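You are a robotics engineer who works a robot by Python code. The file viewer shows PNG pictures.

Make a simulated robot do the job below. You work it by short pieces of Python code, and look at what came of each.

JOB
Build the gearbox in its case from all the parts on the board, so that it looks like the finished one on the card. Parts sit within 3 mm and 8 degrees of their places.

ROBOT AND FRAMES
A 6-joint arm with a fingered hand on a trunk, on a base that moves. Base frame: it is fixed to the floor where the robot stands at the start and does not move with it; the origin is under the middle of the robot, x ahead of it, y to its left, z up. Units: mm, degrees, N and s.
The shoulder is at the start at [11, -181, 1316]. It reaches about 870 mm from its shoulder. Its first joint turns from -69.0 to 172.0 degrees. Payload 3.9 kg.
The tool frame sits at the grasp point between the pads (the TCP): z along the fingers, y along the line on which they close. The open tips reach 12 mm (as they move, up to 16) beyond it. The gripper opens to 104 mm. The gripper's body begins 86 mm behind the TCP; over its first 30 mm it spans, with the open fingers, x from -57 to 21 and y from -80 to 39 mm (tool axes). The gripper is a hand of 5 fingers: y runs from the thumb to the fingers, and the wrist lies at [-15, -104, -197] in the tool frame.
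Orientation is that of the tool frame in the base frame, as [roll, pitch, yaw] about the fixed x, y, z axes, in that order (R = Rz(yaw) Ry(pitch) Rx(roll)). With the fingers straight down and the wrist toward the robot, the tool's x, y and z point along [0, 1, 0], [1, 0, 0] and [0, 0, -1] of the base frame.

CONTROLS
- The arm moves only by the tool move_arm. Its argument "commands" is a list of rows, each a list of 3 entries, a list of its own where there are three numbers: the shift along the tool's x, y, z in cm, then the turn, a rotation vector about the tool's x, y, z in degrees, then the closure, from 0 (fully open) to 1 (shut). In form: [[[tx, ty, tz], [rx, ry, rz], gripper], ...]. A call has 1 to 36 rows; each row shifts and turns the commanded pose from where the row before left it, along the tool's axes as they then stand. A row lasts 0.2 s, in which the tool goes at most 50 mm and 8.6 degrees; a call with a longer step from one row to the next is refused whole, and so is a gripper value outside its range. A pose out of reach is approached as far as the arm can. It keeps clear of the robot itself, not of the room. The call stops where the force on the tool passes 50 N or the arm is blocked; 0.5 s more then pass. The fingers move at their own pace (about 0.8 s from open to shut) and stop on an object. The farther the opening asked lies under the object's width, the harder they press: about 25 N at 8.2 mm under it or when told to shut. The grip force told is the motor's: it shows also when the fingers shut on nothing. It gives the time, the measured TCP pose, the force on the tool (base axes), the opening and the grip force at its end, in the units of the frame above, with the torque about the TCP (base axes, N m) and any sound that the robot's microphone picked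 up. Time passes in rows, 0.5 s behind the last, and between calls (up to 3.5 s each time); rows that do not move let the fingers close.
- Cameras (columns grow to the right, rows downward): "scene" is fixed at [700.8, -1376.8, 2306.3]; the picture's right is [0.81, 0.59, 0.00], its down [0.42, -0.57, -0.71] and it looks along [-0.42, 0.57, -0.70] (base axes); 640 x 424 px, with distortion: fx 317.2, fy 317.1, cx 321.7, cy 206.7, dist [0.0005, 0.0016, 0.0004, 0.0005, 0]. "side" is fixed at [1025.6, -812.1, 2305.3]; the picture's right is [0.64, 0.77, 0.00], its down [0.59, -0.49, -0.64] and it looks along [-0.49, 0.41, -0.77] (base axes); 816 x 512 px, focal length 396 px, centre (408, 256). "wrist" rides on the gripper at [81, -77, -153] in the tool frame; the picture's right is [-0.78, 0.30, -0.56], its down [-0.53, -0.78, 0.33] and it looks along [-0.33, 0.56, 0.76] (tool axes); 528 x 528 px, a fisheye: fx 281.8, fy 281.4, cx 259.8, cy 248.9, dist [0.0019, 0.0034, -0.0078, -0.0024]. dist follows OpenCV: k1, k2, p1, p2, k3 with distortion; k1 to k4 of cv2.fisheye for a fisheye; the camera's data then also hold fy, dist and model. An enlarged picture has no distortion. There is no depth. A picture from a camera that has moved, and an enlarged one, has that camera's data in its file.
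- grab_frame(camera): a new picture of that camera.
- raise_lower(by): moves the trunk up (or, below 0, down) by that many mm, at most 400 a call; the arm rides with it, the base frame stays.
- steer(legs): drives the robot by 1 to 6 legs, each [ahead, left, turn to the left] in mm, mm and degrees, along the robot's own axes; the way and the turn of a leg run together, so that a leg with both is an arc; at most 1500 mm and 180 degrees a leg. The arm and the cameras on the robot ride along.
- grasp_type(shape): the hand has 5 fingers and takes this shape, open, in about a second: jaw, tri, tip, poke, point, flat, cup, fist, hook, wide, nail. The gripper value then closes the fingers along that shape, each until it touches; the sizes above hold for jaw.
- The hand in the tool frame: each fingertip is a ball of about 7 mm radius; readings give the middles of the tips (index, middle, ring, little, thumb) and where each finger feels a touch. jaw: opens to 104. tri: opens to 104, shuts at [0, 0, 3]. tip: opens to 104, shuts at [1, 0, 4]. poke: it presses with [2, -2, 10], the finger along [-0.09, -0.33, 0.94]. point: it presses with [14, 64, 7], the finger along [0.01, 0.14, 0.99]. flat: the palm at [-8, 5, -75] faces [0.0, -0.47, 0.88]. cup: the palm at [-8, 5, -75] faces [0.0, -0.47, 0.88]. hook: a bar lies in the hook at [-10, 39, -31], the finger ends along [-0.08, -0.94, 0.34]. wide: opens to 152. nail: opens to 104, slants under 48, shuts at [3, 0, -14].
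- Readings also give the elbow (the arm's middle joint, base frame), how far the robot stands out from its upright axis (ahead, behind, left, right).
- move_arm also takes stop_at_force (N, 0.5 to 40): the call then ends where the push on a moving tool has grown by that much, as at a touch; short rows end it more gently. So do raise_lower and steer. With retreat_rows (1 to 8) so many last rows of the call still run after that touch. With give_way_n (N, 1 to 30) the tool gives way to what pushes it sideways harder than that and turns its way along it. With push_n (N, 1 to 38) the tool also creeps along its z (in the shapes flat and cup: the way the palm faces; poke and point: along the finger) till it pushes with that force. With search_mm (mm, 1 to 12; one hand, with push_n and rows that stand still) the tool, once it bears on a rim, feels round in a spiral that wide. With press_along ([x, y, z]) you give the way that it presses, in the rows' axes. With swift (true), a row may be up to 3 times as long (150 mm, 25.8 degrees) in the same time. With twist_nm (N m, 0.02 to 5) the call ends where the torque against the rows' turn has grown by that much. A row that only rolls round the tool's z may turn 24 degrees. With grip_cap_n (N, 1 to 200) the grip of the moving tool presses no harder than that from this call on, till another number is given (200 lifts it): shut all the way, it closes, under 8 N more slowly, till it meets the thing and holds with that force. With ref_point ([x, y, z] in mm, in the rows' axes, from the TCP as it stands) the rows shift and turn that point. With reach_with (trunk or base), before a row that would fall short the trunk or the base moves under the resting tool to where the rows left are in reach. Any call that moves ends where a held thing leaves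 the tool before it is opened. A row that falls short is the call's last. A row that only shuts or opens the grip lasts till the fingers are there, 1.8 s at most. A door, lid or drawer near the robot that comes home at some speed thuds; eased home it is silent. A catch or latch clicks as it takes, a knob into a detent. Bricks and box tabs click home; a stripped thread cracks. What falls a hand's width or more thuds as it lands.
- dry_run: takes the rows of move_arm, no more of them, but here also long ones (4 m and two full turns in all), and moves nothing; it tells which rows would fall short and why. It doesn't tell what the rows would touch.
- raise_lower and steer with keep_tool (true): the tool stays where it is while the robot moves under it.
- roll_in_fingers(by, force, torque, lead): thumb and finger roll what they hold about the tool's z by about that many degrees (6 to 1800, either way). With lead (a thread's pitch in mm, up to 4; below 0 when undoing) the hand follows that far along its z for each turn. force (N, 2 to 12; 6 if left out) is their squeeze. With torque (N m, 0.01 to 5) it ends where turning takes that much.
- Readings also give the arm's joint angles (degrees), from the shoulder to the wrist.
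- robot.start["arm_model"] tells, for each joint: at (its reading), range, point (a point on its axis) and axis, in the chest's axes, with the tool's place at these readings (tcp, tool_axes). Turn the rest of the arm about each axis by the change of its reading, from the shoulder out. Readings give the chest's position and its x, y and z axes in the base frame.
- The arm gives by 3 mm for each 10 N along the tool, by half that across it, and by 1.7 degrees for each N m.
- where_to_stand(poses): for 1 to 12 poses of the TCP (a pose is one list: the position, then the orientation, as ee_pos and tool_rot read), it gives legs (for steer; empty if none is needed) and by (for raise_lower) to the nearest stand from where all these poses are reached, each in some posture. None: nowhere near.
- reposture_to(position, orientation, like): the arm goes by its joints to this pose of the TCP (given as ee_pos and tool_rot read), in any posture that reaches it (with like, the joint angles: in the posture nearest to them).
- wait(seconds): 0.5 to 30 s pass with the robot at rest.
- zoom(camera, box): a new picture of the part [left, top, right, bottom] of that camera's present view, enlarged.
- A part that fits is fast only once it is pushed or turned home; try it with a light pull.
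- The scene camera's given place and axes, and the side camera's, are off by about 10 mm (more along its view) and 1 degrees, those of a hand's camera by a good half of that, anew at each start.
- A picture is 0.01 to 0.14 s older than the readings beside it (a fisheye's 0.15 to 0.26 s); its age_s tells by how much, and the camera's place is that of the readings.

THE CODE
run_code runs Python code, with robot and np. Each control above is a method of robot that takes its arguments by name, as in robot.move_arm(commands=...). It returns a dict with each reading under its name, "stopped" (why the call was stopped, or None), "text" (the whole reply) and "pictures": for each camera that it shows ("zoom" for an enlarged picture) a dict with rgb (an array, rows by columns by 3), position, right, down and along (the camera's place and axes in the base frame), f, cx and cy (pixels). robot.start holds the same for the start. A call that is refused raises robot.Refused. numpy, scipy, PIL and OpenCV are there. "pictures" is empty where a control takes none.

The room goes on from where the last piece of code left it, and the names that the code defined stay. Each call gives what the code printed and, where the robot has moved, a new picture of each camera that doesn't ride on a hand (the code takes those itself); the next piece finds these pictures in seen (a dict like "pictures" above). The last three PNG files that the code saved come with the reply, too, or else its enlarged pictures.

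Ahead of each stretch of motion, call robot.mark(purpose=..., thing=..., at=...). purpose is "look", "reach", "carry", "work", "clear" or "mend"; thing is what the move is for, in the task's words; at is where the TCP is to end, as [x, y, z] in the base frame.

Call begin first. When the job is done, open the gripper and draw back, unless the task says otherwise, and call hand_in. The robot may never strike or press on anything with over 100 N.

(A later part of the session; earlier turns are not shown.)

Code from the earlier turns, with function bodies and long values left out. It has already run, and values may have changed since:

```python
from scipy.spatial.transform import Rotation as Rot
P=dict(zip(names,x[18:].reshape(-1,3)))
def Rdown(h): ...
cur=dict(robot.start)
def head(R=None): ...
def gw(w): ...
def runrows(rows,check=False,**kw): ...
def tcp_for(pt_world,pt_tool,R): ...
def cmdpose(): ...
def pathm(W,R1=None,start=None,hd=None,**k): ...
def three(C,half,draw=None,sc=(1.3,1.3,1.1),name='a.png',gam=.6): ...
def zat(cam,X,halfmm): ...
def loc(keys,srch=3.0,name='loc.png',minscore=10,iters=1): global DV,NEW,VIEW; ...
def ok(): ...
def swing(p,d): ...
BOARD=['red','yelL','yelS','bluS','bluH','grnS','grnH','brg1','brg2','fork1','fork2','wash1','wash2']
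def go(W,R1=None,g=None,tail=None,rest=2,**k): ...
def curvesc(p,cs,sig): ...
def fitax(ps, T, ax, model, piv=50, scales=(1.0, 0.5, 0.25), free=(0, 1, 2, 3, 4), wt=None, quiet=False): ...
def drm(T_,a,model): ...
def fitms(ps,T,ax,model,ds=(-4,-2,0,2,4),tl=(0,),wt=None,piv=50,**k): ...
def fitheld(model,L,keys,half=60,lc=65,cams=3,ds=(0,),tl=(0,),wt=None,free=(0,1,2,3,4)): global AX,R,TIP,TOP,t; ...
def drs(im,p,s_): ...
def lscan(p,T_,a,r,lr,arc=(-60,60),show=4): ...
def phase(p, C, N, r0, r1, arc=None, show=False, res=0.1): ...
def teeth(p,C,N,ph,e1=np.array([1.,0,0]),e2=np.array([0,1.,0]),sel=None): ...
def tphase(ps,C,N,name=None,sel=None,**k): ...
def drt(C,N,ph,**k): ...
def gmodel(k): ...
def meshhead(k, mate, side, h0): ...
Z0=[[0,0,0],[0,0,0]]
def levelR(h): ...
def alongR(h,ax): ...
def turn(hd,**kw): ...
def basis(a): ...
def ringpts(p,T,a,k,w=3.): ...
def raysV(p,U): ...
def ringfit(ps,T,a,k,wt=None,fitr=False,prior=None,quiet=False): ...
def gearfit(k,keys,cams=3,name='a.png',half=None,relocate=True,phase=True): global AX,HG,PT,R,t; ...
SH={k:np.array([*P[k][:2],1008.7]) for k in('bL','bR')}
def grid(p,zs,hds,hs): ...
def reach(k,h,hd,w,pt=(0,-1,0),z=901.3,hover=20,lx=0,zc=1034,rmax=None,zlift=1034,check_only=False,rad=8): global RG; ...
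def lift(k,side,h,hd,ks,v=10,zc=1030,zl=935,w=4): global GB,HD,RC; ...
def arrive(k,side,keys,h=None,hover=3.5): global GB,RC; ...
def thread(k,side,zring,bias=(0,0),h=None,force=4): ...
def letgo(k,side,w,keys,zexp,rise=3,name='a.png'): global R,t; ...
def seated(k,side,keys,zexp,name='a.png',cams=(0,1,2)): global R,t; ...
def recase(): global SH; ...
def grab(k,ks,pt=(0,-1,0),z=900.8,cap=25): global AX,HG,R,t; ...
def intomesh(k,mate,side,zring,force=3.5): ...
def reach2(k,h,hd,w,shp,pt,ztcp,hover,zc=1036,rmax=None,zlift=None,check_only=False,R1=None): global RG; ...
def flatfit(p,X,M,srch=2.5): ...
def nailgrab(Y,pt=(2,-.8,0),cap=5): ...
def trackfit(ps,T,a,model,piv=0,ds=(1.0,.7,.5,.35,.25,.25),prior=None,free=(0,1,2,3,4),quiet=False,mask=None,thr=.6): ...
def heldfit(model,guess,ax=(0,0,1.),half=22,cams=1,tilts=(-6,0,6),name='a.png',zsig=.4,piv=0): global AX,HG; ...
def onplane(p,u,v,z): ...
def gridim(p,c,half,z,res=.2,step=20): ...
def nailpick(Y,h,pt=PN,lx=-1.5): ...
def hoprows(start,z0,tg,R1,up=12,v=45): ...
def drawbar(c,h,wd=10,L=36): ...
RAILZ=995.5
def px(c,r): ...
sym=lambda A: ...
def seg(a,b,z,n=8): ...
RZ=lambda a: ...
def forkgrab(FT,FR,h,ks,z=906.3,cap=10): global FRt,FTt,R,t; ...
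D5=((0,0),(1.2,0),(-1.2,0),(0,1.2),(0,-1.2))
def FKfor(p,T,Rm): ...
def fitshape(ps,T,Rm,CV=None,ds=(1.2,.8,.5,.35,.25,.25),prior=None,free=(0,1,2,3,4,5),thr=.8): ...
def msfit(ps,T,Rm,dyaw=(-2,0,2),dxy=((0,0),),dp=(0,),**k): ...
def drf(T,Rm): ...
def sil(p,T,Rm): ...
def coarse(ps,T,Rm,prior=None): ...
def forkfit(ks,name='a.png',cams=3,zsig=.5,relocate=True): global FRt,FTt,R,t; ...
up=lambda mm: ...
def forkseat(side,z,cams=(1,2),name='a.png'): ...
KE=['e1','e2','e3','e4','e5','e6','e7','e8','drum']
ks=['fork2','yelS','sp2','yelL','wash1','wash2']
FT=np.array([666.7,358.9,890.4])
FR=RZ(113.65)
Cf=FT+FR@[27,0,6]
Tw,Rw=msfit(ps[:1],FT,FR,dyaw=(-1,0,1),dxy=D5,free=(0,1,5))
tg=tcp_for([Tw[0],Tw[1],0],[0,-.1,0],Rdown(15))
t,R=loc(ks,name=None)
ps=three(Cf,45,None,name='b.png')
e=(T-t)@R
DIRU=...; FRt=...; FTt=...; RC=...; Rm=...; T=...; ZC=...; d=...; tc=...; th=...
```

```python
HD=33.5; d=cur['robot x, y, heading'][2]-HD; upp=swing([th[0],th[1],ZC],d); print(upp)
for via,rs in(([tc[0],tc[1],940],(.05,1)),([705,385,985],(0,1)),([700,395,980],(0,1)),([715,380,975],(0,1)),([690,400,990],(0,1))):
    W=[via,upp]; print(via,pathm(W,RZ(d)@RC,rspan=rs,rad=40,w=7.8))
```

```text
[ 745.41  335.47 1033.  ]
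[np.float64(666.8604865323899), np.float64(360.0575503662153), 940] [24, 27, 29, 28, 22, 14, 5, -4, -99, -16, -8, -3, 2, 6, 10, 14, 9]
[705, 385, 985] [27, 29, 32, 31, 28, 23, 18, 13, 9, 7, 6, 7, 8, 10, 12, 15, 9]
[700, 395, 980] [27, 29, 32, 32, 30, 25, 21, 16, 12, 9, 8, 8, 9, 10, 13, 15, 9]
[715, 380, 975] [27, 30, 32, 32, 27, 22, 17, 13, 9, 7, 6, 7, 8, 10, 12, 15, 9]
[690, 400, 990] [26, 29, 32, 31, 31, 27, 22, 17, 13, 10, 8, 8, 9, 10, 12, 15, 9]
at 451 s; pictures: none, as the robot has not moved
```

```python
f0=FTt.copy()
go([[700,395,980],upp],RZ(d)@RC,rspan=(0,1),v=20,v0=6,v1=5,w=7.6,rad=40,far=True,rest=1); ok()
T,Rm=forkfit(None,cams=1,relocate=False,zsig=1.5,name='b.png'); print('slip',FTt-f0)
if np.abs(np.degrees(FRt[:2,2])).max()<6 and np.linalg.norm(FTt-f0)<3.5:
    turn(HD); RC=RZ(DIRU)@FRt.T
    go([tcp_for([*P['rail'][:2],1013],FTt,RC)],RC,v=5,v0=3,v1=3,far=True,rest=2); ok()
    T,Rm=forkfit(KE,zsig=1.); print('boss foot',T-[*P['rail'][:2],RAILZ],'U',T+Rm@[54.2,0,0]-SH['bL'])
```

```text
t 454.6 pos [745.8, 336.6, 1033.3] F [-0.2, -1.0, -1.6] T [0.0, 0.0, 0.03] w 10.1 gf 10.1 stop  ['touch: [[5.1, 7.2, 3.6], [-6.7, 7.5, 4.7], -, -, [-0.5, -8.7, 2.5]]']
  rows 18 free est [ 745.41  335.47 1033.  ] q [33, 55, 0, 73, 88, -106, -71]
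  fork 32.9 [ 745.97  335.95 1018.94] dir 235.70 nose up 0.49 roll 0.27
  fork 32.0 [ 745.89  336.1  1018.82] dir 235.71 nose up 0.32 roll 0.46
  fork 31.9 [ 746.06  335.77 1019.24] dir 235.51 nose up 0.18 roll 0.55
in tool [-1.19 -0.6  14.02] phi 95.64 axis [-1.44 -2.25]
slip [-0.16  0.17  0.71]
t 456.6 pos [766.8, -63.6, 1033.5] F [-0.7, -0.2, 0.4] T [0.02, 0.0, -0.03] w 10.1 gf 7.3 stop  ['touch: [[5.0, 5.5, 3.8], [-6.8, 6.8, 3.6], -, -, [-1.1, -9.6, 2.4]]']
  base [133.8, 105.1, 33.5]
t 457.4 pos [766.9, -62.2, 1027.0] F [-0.1, 0.0, -0.7] T [-0.01, 0.04, 0.02] w 10.1 gf 7.0 stop  ['mean force: [-0.41, 0.21, -0.23]', 'touch: [[5.0, 5.9, 3.6], [-7.2, 7.1, 4.4], -, -, [-0.9, -10.4, 3.3]]']
  rows 4 free est [ 765.25  -62.24 1027.05] q [32, 55, 0, 74, 89, -104, -71]
loc [ 766.33  -62.5  1027.82] off [-0.57 -0.3   0.82] tilt [-2.04  1.85] head 103.72 e1:0.13 e2:0.03 e4:0.08 e5:0.08 e6:0.06 e7:0.06 e8:0.14
  fork 72.6 [ 767.71  -62.29 1013.28] dir 200.94 nose up -2.03 roll -0.21
  fork 72.1 [ 767.8   -62.6  1013.52] dir 200.67 nose up -2.22 roll -0.27
  fork 72.1 [ 767.81  -62.17 1013.19] dir 200.74 nose up -2.28 roll -0.19
in tool [-1.78 -0.7  14.48] phi 97.30 axis [-3.53 -1.82]
boss foot [ 1.63 -0.21 17.78] U [ 2.12 -1.67  2.67]
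at 457 s; pictures: scene, side, b.png, a.png
```

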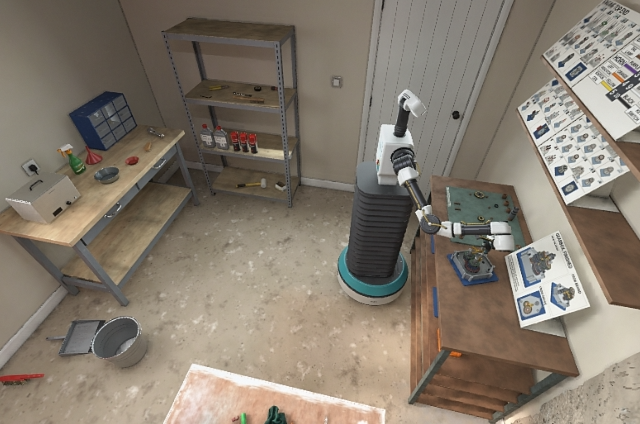

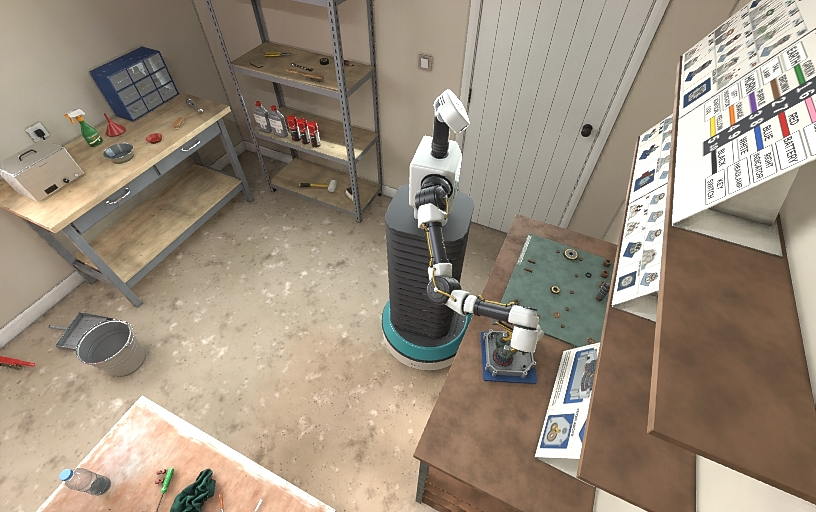

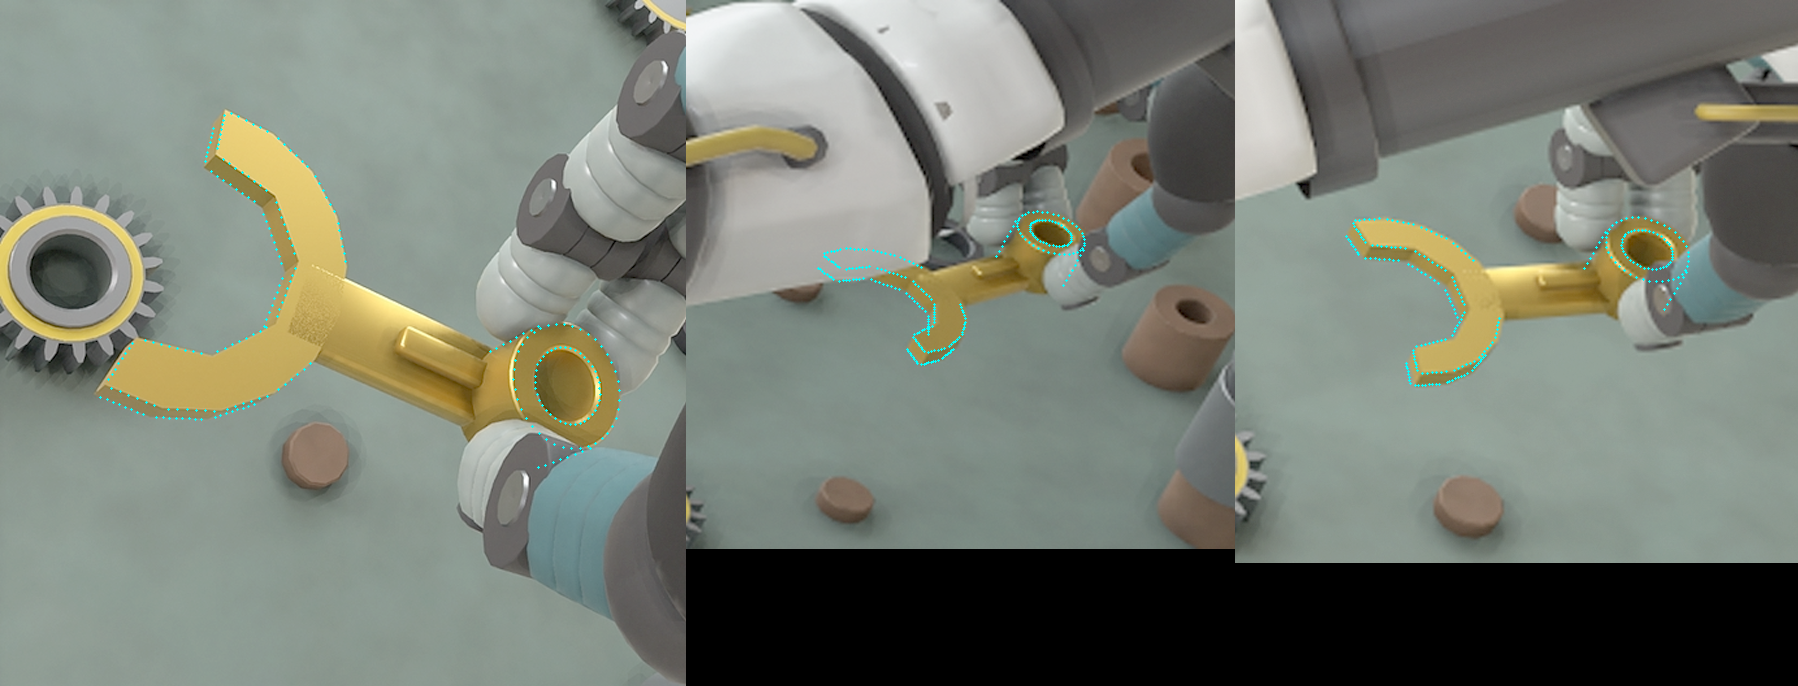

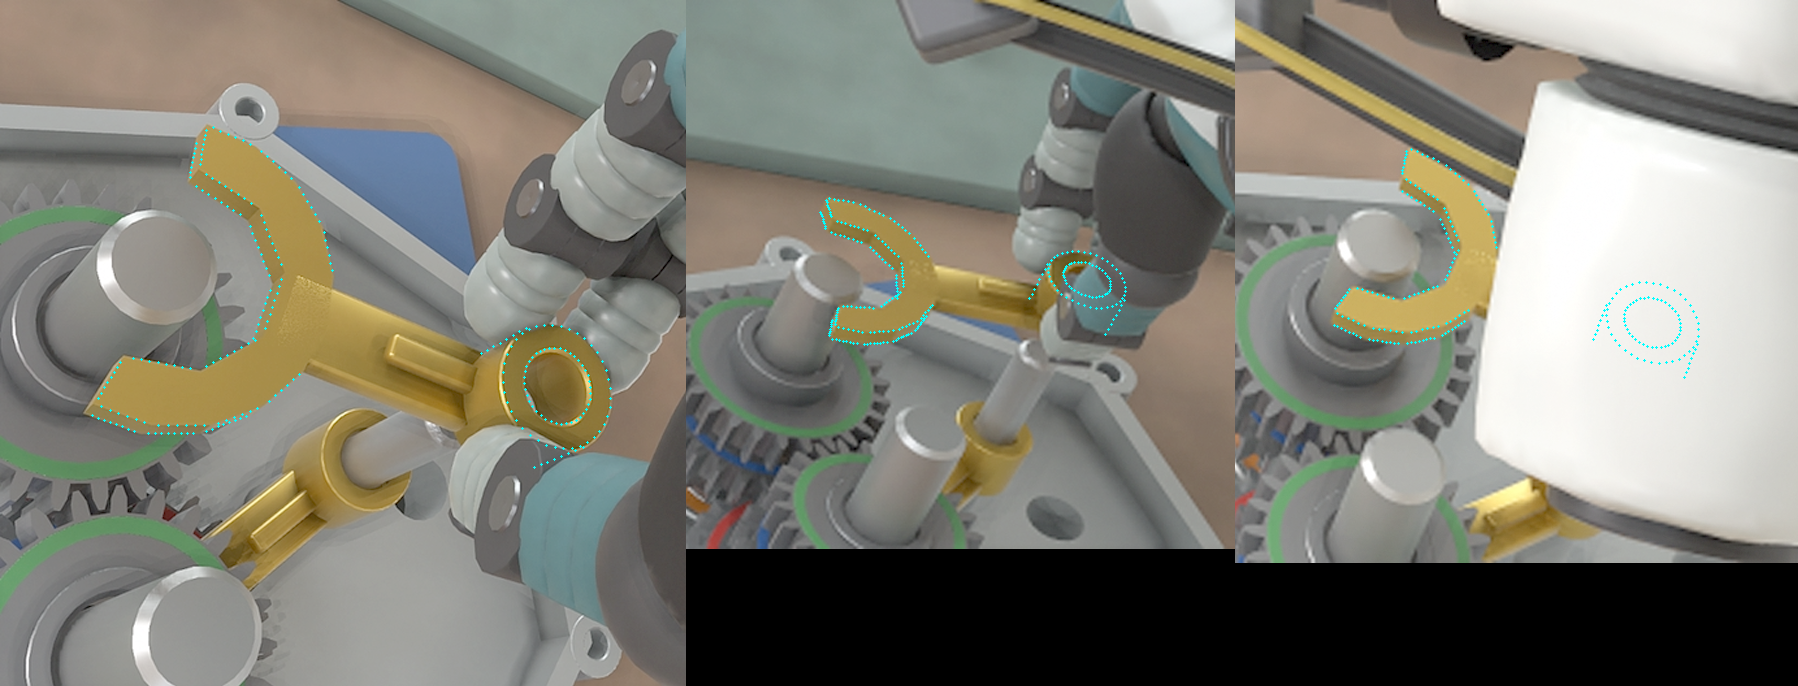

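```python
C=np.array([*P['rail'][:2],985]); ps=three(C,22,None,name='b.png')
RT,_=fitax(ps[:2],np.array([*P['rail'][:2],RAILZ]),np.array([0,0,-1.]),[('c',3.9,0,(-90,90),('scene',)),('s',5,4,26)],piv=0,scales=(.5,.25),free=(0,1)); print(RT-P['rail'])
three(C,22,drm(RT,np.array([0,0,-1.]),[('c',3.9,0,(0,360)),('s',5,4,26)]),name='b.png')
assert np.linalg.norm((RT-P['rail'])[:2])<2.2
RC=RZ(DIRU)@FRt.T
go([tcp_for(RT+[0,0,2.5],FTt,RC)],RC,v=4,v0=2,v1=3,w=2,rspan=(0,.5),rest=2,kw=dict(stop_at_force=3)); ok()
T,Rm=forkfit(KE,zsig=1.); print('boss foot',T-RT,'U',T+Rm@[54.2,0,0]-SH['bL'])
```

```text
fit top [766.12 -60.82 995.5 ] tilt [0. 0.] score 11.2
[ 0.03  1.26 76.79]
t 458.8 pos [765.2, -61.1, 1010.7] F [-0.3, 0.1, -0.2] T [-0.02, -0.02, 0.0] w 10.0 gf 6.4 stop  ['mean force: [0.18, 0.47, -0.54]', 'touch: [[5.8, 6.6, 3.9], [-7.3, 7.8, 4.1], -, -, [-0.1, -8.5, 2.7]]']
  rows 6 free est [ 765.2   -60.77 1012.58] q [32, 53, 0, 72, 87, -104, -70]
loc [ 765.17  -61.31 1011.35] off [-0.03 -0.21  0.65] tilt [-3.87  1.  ] head 101.98 e1:0.14 e2:0.05 e5:0.06 e6:0.06 e7:0.08 e8:0.14
  fork 72.9 [766.38 -61.75 996.91] dir 197.54 nose up -0.28 roll 1.14
  fork 72.8 [766.43 -62.   997.22] dir 197.34 nose up -0.72 roll 1.21
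  fork 72.6 [766.56 -61.95 996.96] dir 197.42 nose up -0.31 roll 1.51
in tool [-1.99 -1.13 14.32] phi 95.58 axis [-3.96 -2.9 ]
boss foot [ 0.27 -0.93  1.41] U [ -0.29   1.89 -12.06]
at 459 s; pictures: scene, side, b.png, a.png
```

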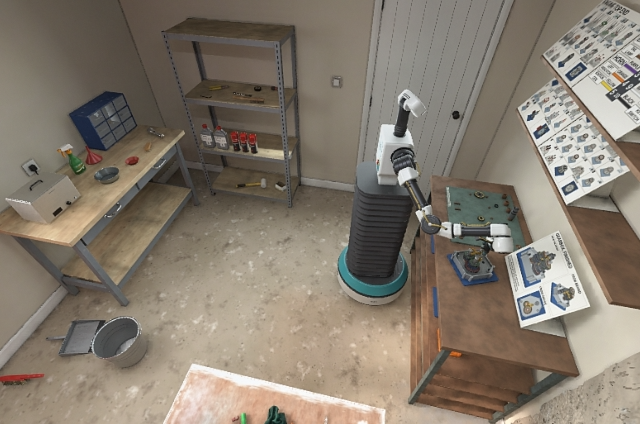

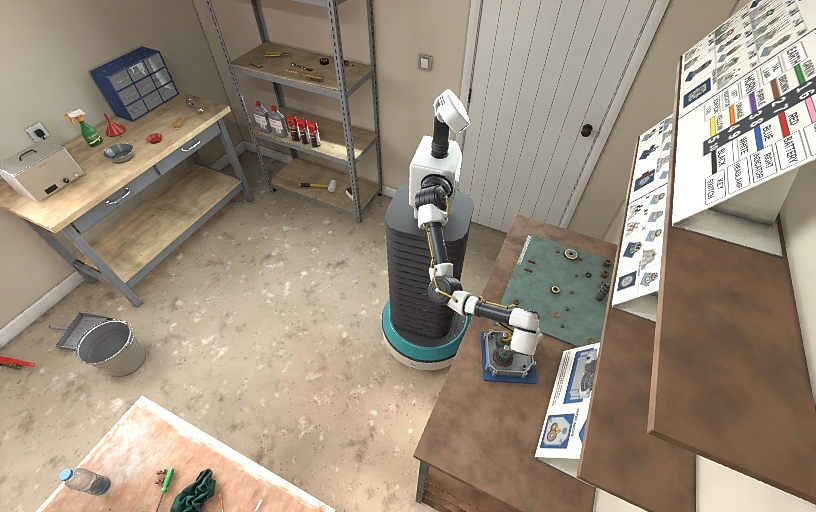

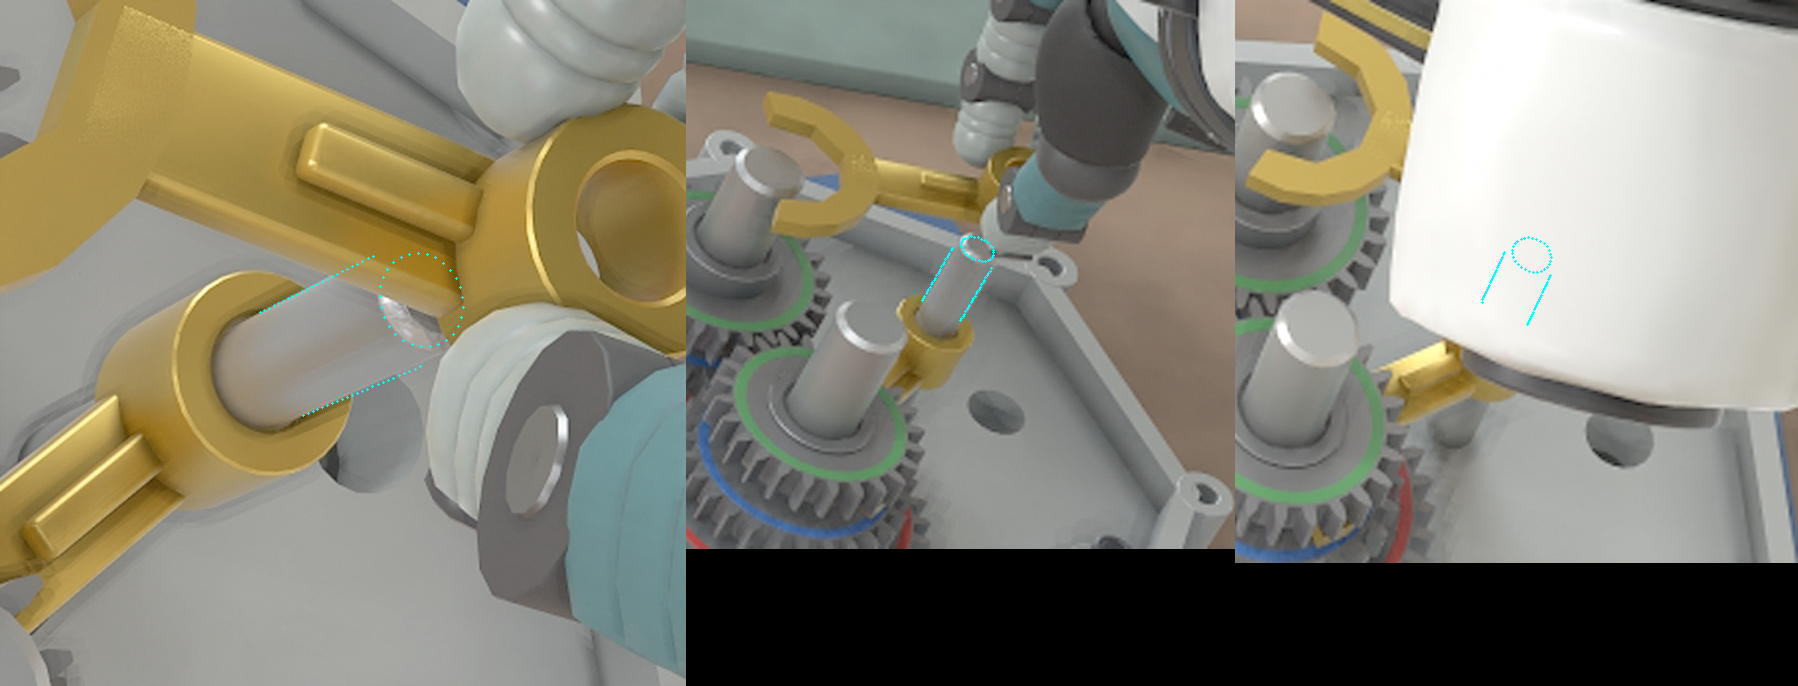

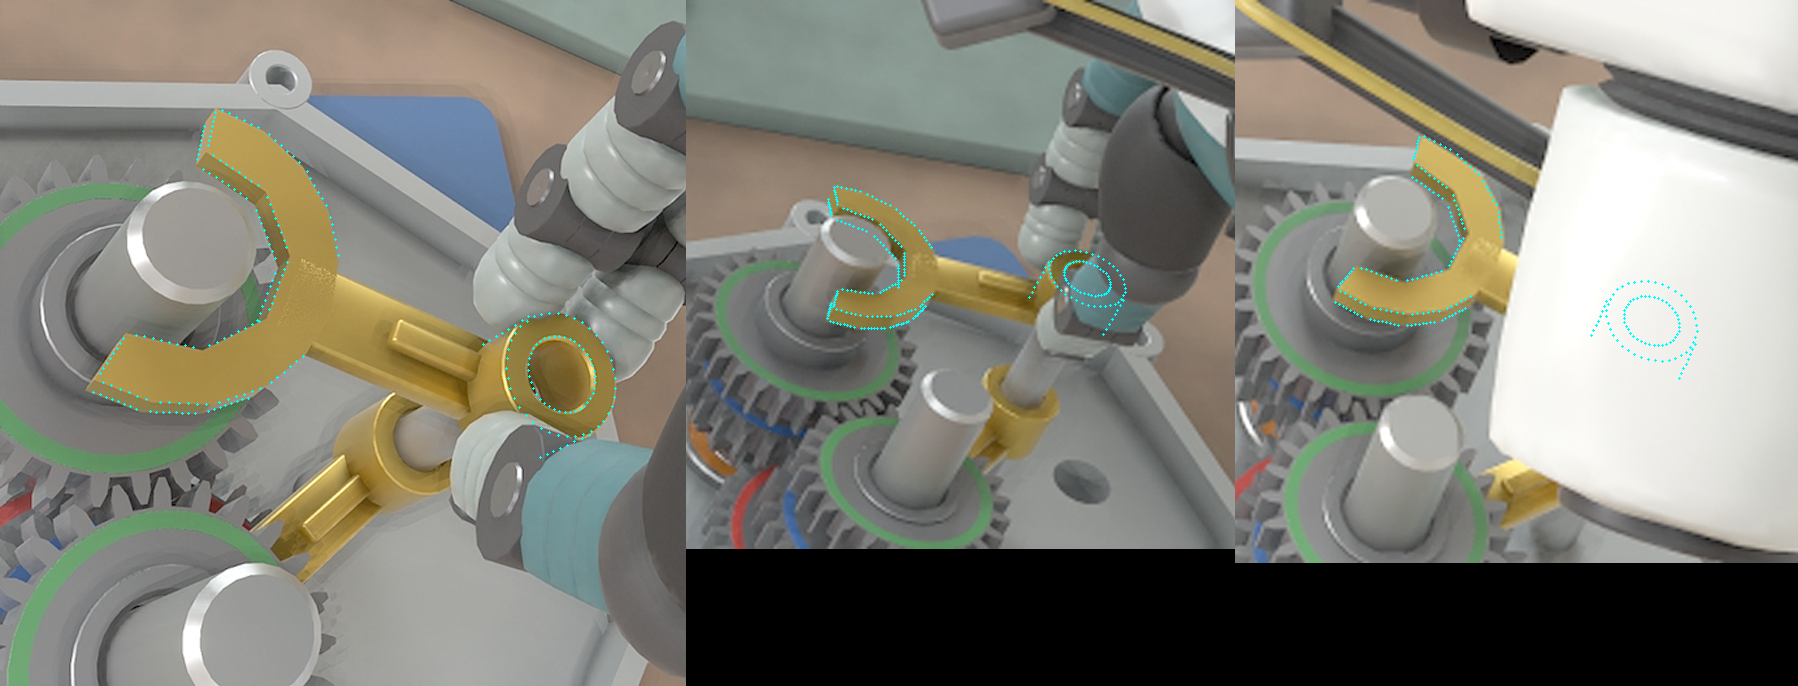

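```python
RC=RZ(DIRU)@FRt.T
a_=tcp_for(RT+[0,-.2,.8],FTt,RC); b_=tcp_for([*(P['rail'][:2]*.6+RT[:2]*.4),981.5],FTt,RC); print(t,a_,b_)
go([a_,b_],RC,rspan=(0,.1),v=4,v0=1.2,v1=3,w=2,rad=.3,kw=dict(stop_at_force=3),rest=2); print(cur['fingertips'])
T,Rm=forkfit(KE,zsig=1.,cams=3); print('boss foot',T-P['rail'],'U',T+Rm@[54.2,0,0]-P['bL'])
```

```text
[ 765.17  -61.31 1011.35] [ 765.05  -60.87 1010.77] [765.03 -61.42 995.97]
t 460.5 pos [764.3, -62.1, 996.1] F [0.0, -0.1, 1.0] T [0.02, -0.01, 0.03] w 10.0 gf 7.0 stop  ['mean force: [0.52, 0.04, -0.61]', 'touch: [[3.6, 6.8, 4.6], [-6.8, 7.6, 4.2], -, -, [0.3, -9.6, 2.9]]']
  rows 7 free est [765.03 -61.42 995.97] q [33, 52, 0, 68, 86, -105, -74]
[[8.6, 10.7, 3.8], [-9.4, 12.0, 3.9], [-25.5, -5.3, -66.0], [-37.2, -4.6, -70.2], [-0.2, -14.7, 2.9]]
loc [764.75 -60.55 997.04] off [0.45 1.55 0.94] tilt [-4.69  2.07] head 103.62 e1:0.12 e2:0.07 e5:0.04 e6:0.03 e7:0.08 e8:0.15
  fork 66.6 [766.24 -59.99 981.89] dir 198.62 nose up -2.07 roll -0.93
  fork 65.0 [766.26 -60.3  981.67] dir 198.29 nose up -1.82 roll -1.23
  fork 63.5 [766.83 -60.48 982.24] dir 197.67 nose up -3.03 roll -0.59
in tool [-2.64 -0.63 14.99] phi 95.14 axis [-6.04 -2.01]
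boss foot [ 0.15  2.09 63.18] U [-0.09  2.68 61.23]
at 460 s; pictures: scene, side, a.png
```

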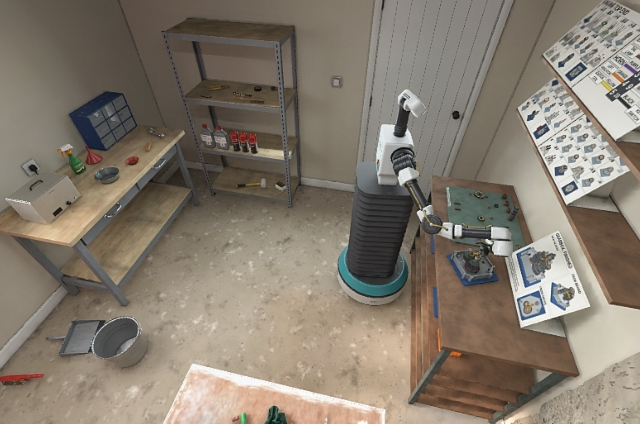

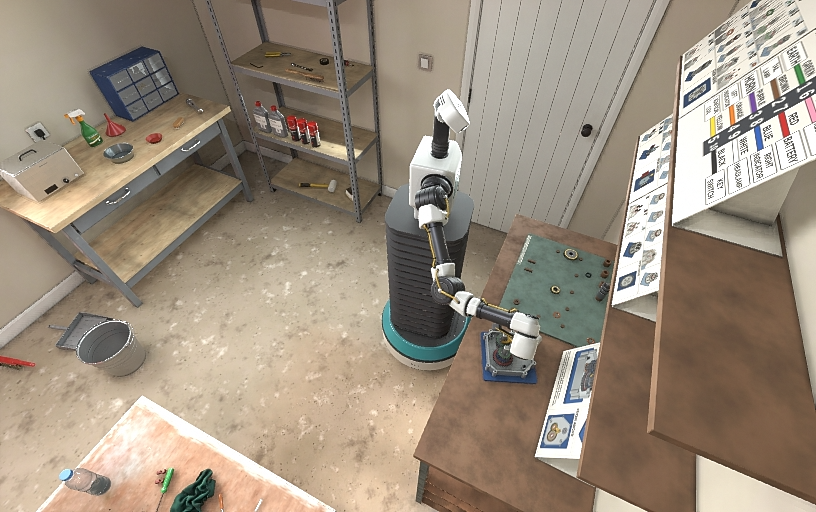

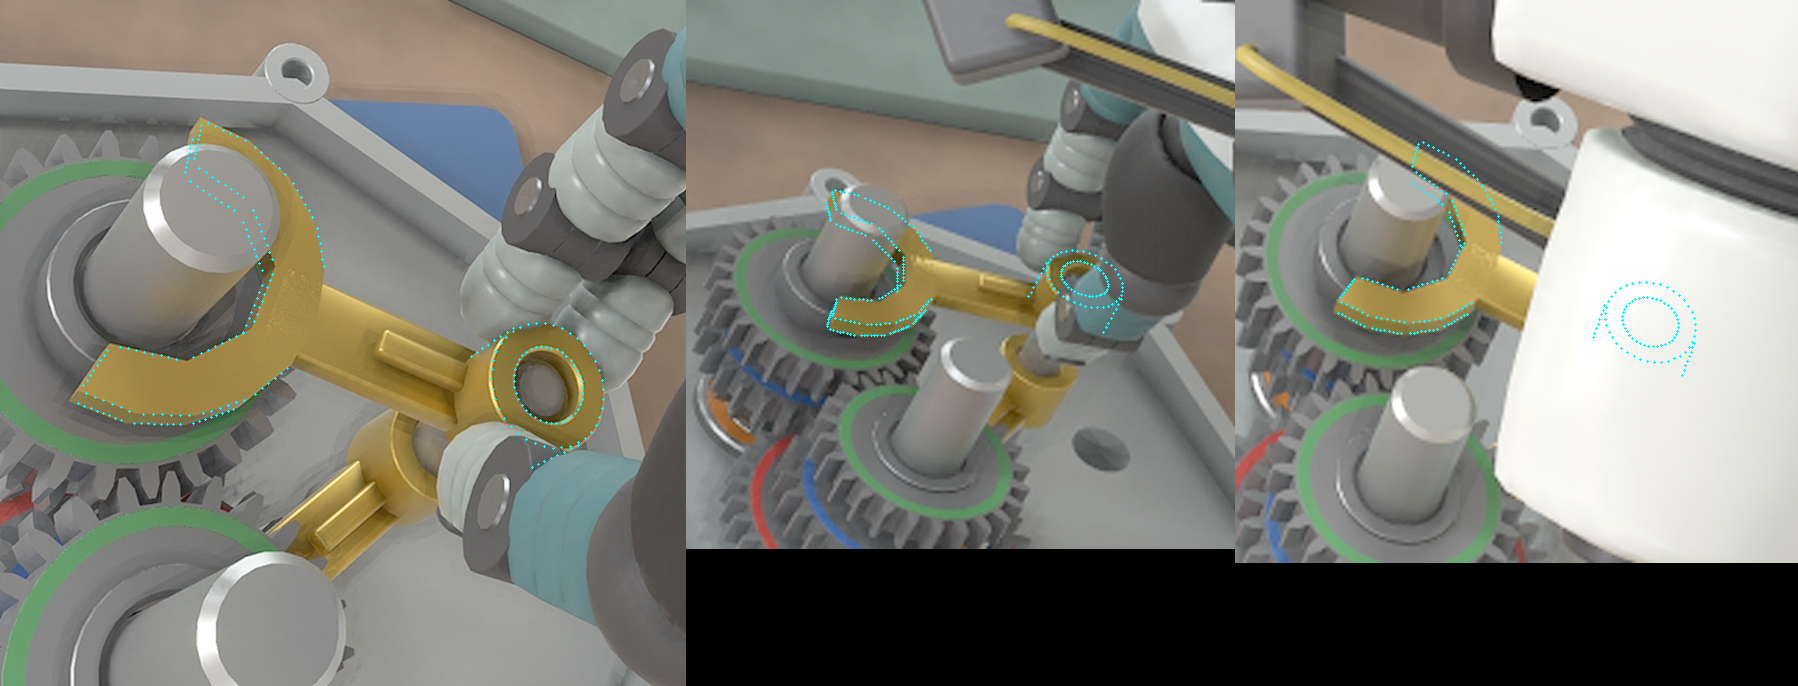

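```python
RC=RZ(DIRU)@Rot.from_euler('yx',[1.,0],degrees=True).as_matrix()@FRt.T
xy=P['rail'][:2]+[0,.4]
a_=tcp_for([*xy,981.6],FTt,RC); b_=tcp_for([*xy,971.3],FTt,RC); print(t,a_,b_)
go([a_,b_],RC,rspan=(0,.15),v=3.5,v0=1.0,v1=2.5,w=1.2,rad=.3,kw=dict(stop_at_force=2.5),rest=2); print(cur['fingertips'])
T,Rm=forkfit(KE,zsig=1.,cams=3); print('boss foot',T-P['rail'],'U',T+Rm@[54.2,0,0]-P['bL'])
```

```text
[764.75 -60.55 997.04] [764.79 -61.94 996.77] [764.79 -61.94 986.47]
t 462.7 pos [765.3, -62.9, 984.9] F [0.9, 0.0, -0.9] T [0.0, -0.02, -0.02] w 9.4 gf 7.3 stop  ['mean force: [0.08, 0.27, -0.71]', 'touch: [[5.4, 7.1, 3.4], [-6.0, 8.6, 4.5], -, -, [-0.2, -9.1, 3.3]]']
  rows 7 free est [764.79 -61.94 986.47] q [34, 50, 0, 66, 82, -106, -76]
[[8.6, 10.7, 3.8], [-9.2, 12.1, 4.9], [-25.5, -5.3, -66.0], [-37.2, -4.6, -70.2], [-0.2, -14.7, 2.9]]
loc [765.41 -61.69 985.68] off [0.11 1.21 0.78] tilt [-5.41  0.57] head 104.31 e1:0.13 e2:0.04 e5:0.05 e6:0.06 e7:0.08 e8:0.27
  fork 37.8 [763.14 -68.27 996.55] dir 195.57 nose up -37.32 roll 16.85
  fork 37.3 [763.27 -67.78 996.94] dir 195.51 nose up -37.32 roll 16.94
  fork 37.0 [761.98 -67.98 995.27] dir 195.62 nose up -36.81 roll 16.27
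in tool [  4.79  -5.45 -10.67] phi 93.13 axis [-38.24 -22.76]
boss foot [-2.94 -6.18 77.83] U [ 8.53  0.67 42.54]
at 463 s; pictures: scene, side, a.png
```

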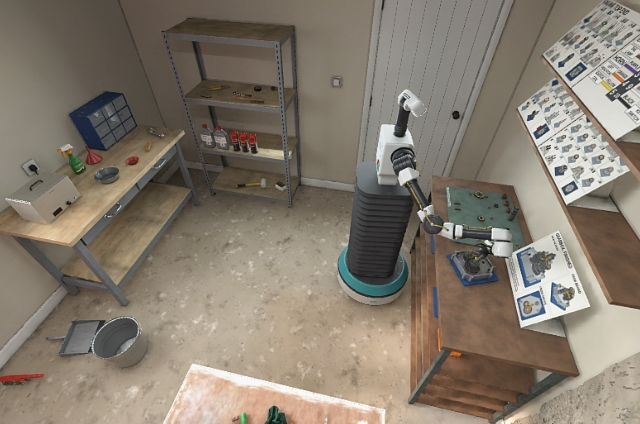

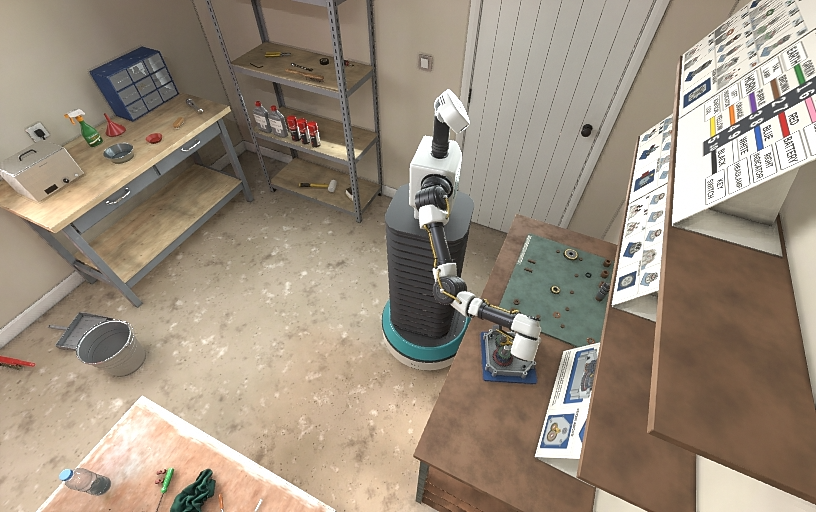

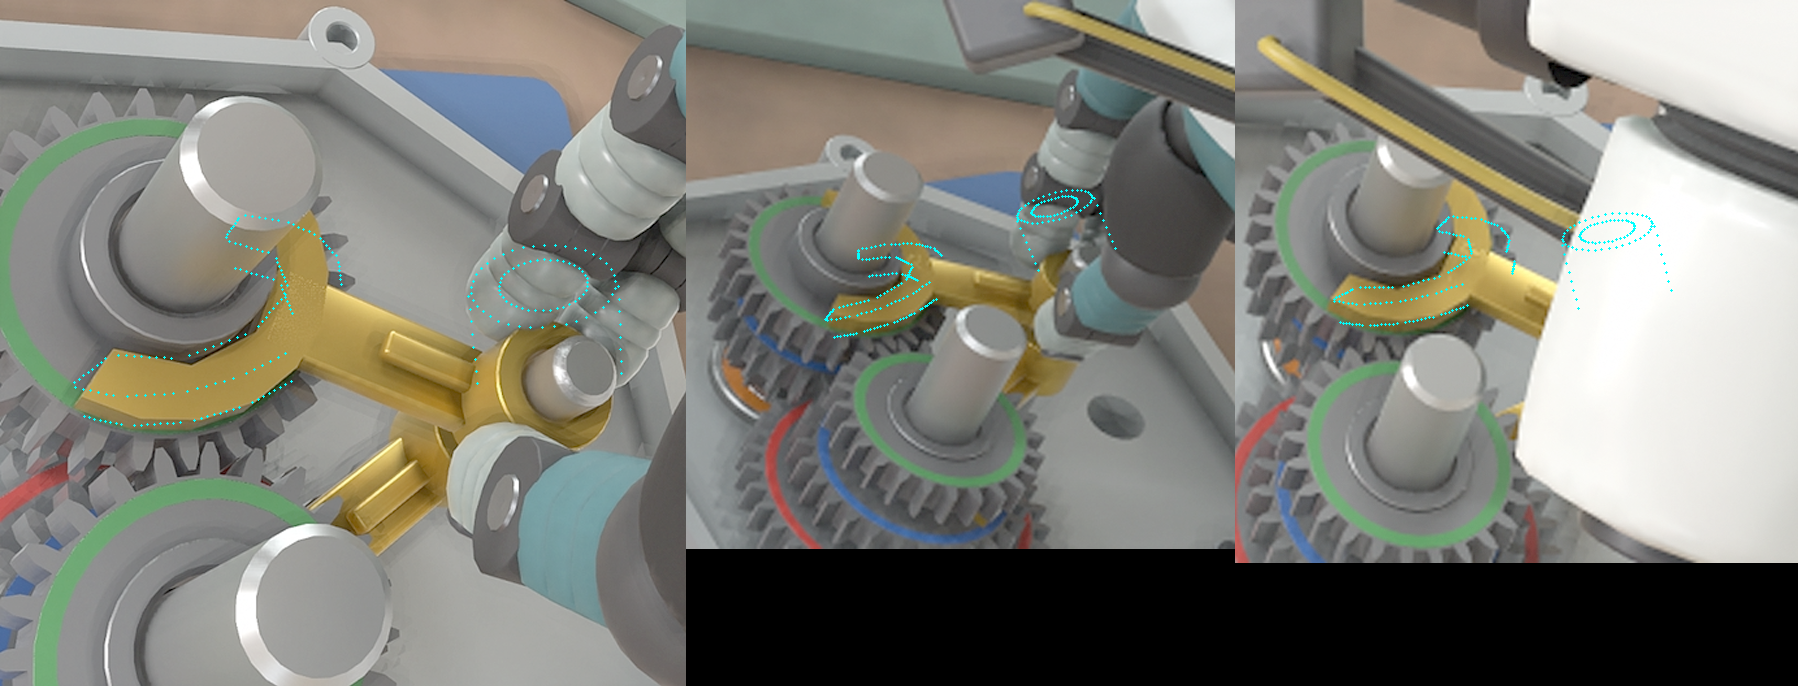

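```python
robot.mark(purpose='clear',thing='fork',at=np.round(t+[0,0,20],1).tolist())
runrows([Z0+[gw(25)],Z0+[gw(25)],[up(4),[0,0,0],gw(25)],[up(10),[0,0,0],gw(25)],Z0+[gw(25)]]); ok()
t,R=loc(KE,name=None); forkseat('bL',969.3,cams=(0,1,2))
grid(P['yelS'],[900,960,1030],[50,53,56,59,62],[90,100,110,120,130])
reach('yelS',118,56,52,check_only=True)
```

```text
t 465.1 pos [764.8, -61.0, 998.0] F [0.2, 0.9, -1.2] T [-0.03, -0.02, 0.01] w 24.6 gf 0.1 stop  []
  rows 5 free est [765.41 -61.69 999.68] head 104.3 q [34, 51, 0, 68, 84, -107, -74]
loc [764.59 -61.78 997.88] off [-0.21 -0.78 -0.12] tilt [-5.31  0.59] head 104.32 e1:0.15 e2:0.00 e5:0.06 e6:0.06 e7:0.04 e8:0.12
  fork 60.2 [766.02 -61.88 968.92] dir 199.96 nose up 1.04 roll -0.30
  fork 60.1 [766.02 -61.87 968.93] dir 199.96 nose up 1.05 roll -0.32
  fork 60.1 [766.01 -61.85 968.91] dir 199.98 nose up 1.08 roll -0.33
off [-0.06  0.2  -0.38] U [ 0.09 -0.4   0.61]
        90  100  110  120  130
  50    18   15   11    7    1
  53    22   20   16   10    4
  56    29   26   21   15    8
  59    19   19   21   21   13
  62     4    6   10   14   19
  up [ 719.2    89.51 1034.  ] head 96 margins [7, 7, 9, 14, 16, 16, 16] [18, 20, 22, 24, 24]
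at 465 s; pictures: scene, side, a.png
```

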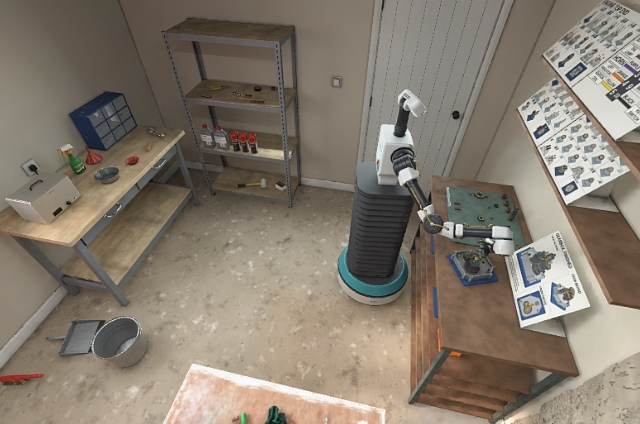

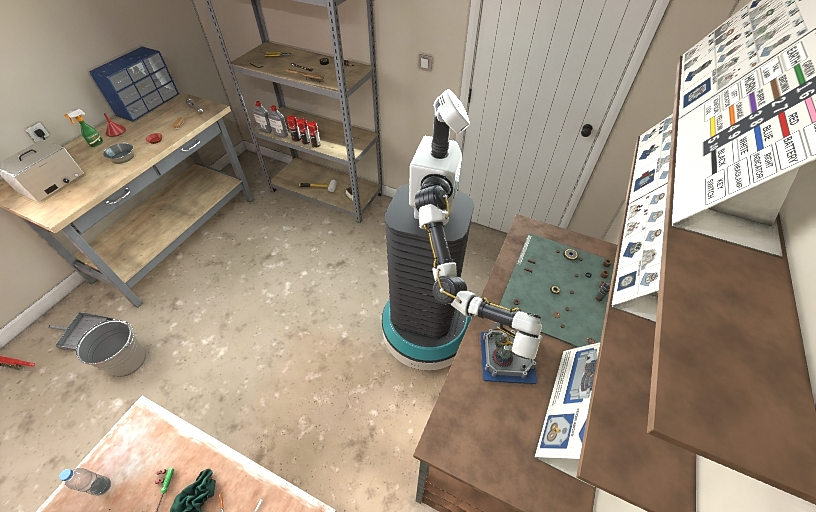

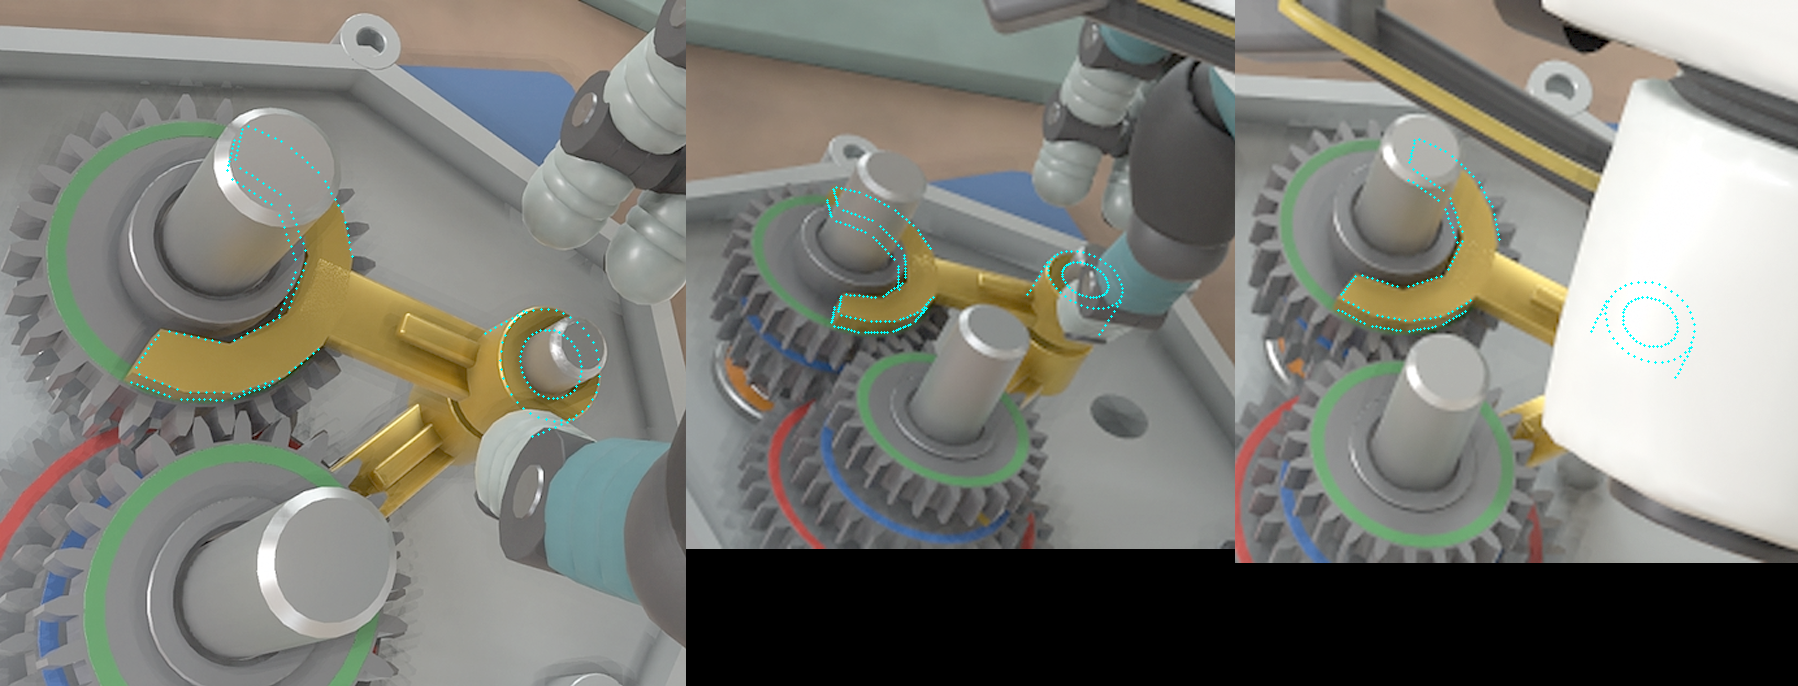

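```python
reach('yelS',115,56,52)
ks=['yelS','wash1','yelL','sp2','wash2']
t,R=loc(ks,srch=4,iters=2)
recase()
T1,a1,ph=grab('yelS',ks,cap=20)
```

```text
up [ 719.25   89.51 1034.  ] head 92 margins [7, 7, 10, 15, 17, 18, 18] [19, 22, 24, 25, 26]
t 467.5 pos [718.8, 89.8, 1034.8] F [0.6, -1.1, 0.7] T [0.01, 0.0, 0.05] w 49.8 gf 0.0 stop  []
  rows 7 free est [ 719.25   89.51 1034.  ] q [27, 40, 0, 101, 73, -98, -39]
t 469.2 pos [680.2, 314.6, 1034.6] F [0.1, 0.2, 0.7] T [0.01, 0.02, 0.03] w 49.8 gf 0.0 stop  []
  base [134.5, 101.9, 56.1]
t 470.7 pos [680.7, 313.6, 920.7] F [0.0, -0.1, -0.1] T [-0.01, 0.01, -0.02] w 49.8 gf 0.0 stop  ['mean force: [0.56, 0.38, -0.02]']
  rows 7 free est [680.65 314.74 921.3 ] q [20, 34, 0, 91, 65, -89, -52]
loc [681.71 314.02 920.75] off [1.01 0.42 0.05] tilt [-0.44  0.02] head 114.93 yelS:0.05 wash1:0.14 yelL:0.06 wash2:0.07
case [-4.81 -8.77  1.16] e1:0.3 e2:0.7 e3:0.3 e4:1.3 e5:0.6 e6:0.5 e7:0.3 e8:0.4 drum:0.4 e1:0.6 e2:2.4 e3:0.3 e4:0.6 e5:0.8 e6:0.4 e7:0.3 e8:0.8 drum:0.2
case moved [ 0.22 -0.78  0.  ]
phase yelS 12.50 of 18.95 contrast 2.08 [12.6]
heading 114.9272353561663 -> 107.23316725720593
t 472.5 pos [679.8, 316.3, 901.8] F [0.8, 0.0, 1.4] T [0.0, 0.01, -0.03] w 50.4 gf 0.0 stop  ['mean force: [0.08, 0.04, 1.11]', 'touch: [[13.2, 33.6, 11.8], [-12.2, 31.4, 12.3], -, -, [3.1, -37.9, 12.3]]']
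  rows 7 free est [680.73 314.83 900.8 ] q [16, 32, 0, 93, 60, -83, -47]
loc [680.29 315.7  901.42] off [ 0.49 -0.6  -0.38] tilt [0.15 0.12] head 107.44 yelS:0.05 wash1:0.03 yelL:0.02 wash2:0.03
gear in tool [-0.19 -2.01 -0.76] [[9.3, 32.9, 4.0], [-9.0, 33.2, 3.3], [-25.1, -7.2, -54.8], [-36.3, -8.0, -61.6], [-0.4, -32.9, 3.2]]
t 473.6 pos [679.1, 316.2, 902.1] F [-1.1, 1.5, 3.3] T [0.11, 0.05, 0.0] w 35.9 gf 17.6 stop  ['mean force: [0.3, 0.26, 3.41]', 'touch: [[9.2, 22.5, 9.5], [-7.0, 16.5, 3.1], -, -, [-0.2, -23.5, 3.0]]']
  rows 2 NOT free est [679.59 315.6  901.72] head 107.3 q [16, 32, 0, 93, 60, -83, -47]
[[9.0, 22.2, 3.6], [-8.6, 23.4, 4.2], [-25.1, -7.2, -54.8], [-36.3, -8.0, -61.6], [0.3, -28.8, 2.5]]
loc [680.28 315.41 901.5 ] off [ 1.18 -0.79 -0.6 ] tilt [0.23 0.13] head 107.43 wash1:0.08 yelL:0.04 wash2:0.04
ring [681.09 313.59 902.14] tilt [0.48 0.57] n [84, 35, 38] rms 0.51 r 14.44 offs [ 0.  -0.  -0.1  1.2 -0.1  0.7]
phase yelS 12.21 of 18.95 contrast 1.60 [12.3]
HG [-0.23 -1.98 -0.64] AX [-0.37  0.34] PT 18.47
at 474 s; pictures: scene, side, loc.png, a.png
```

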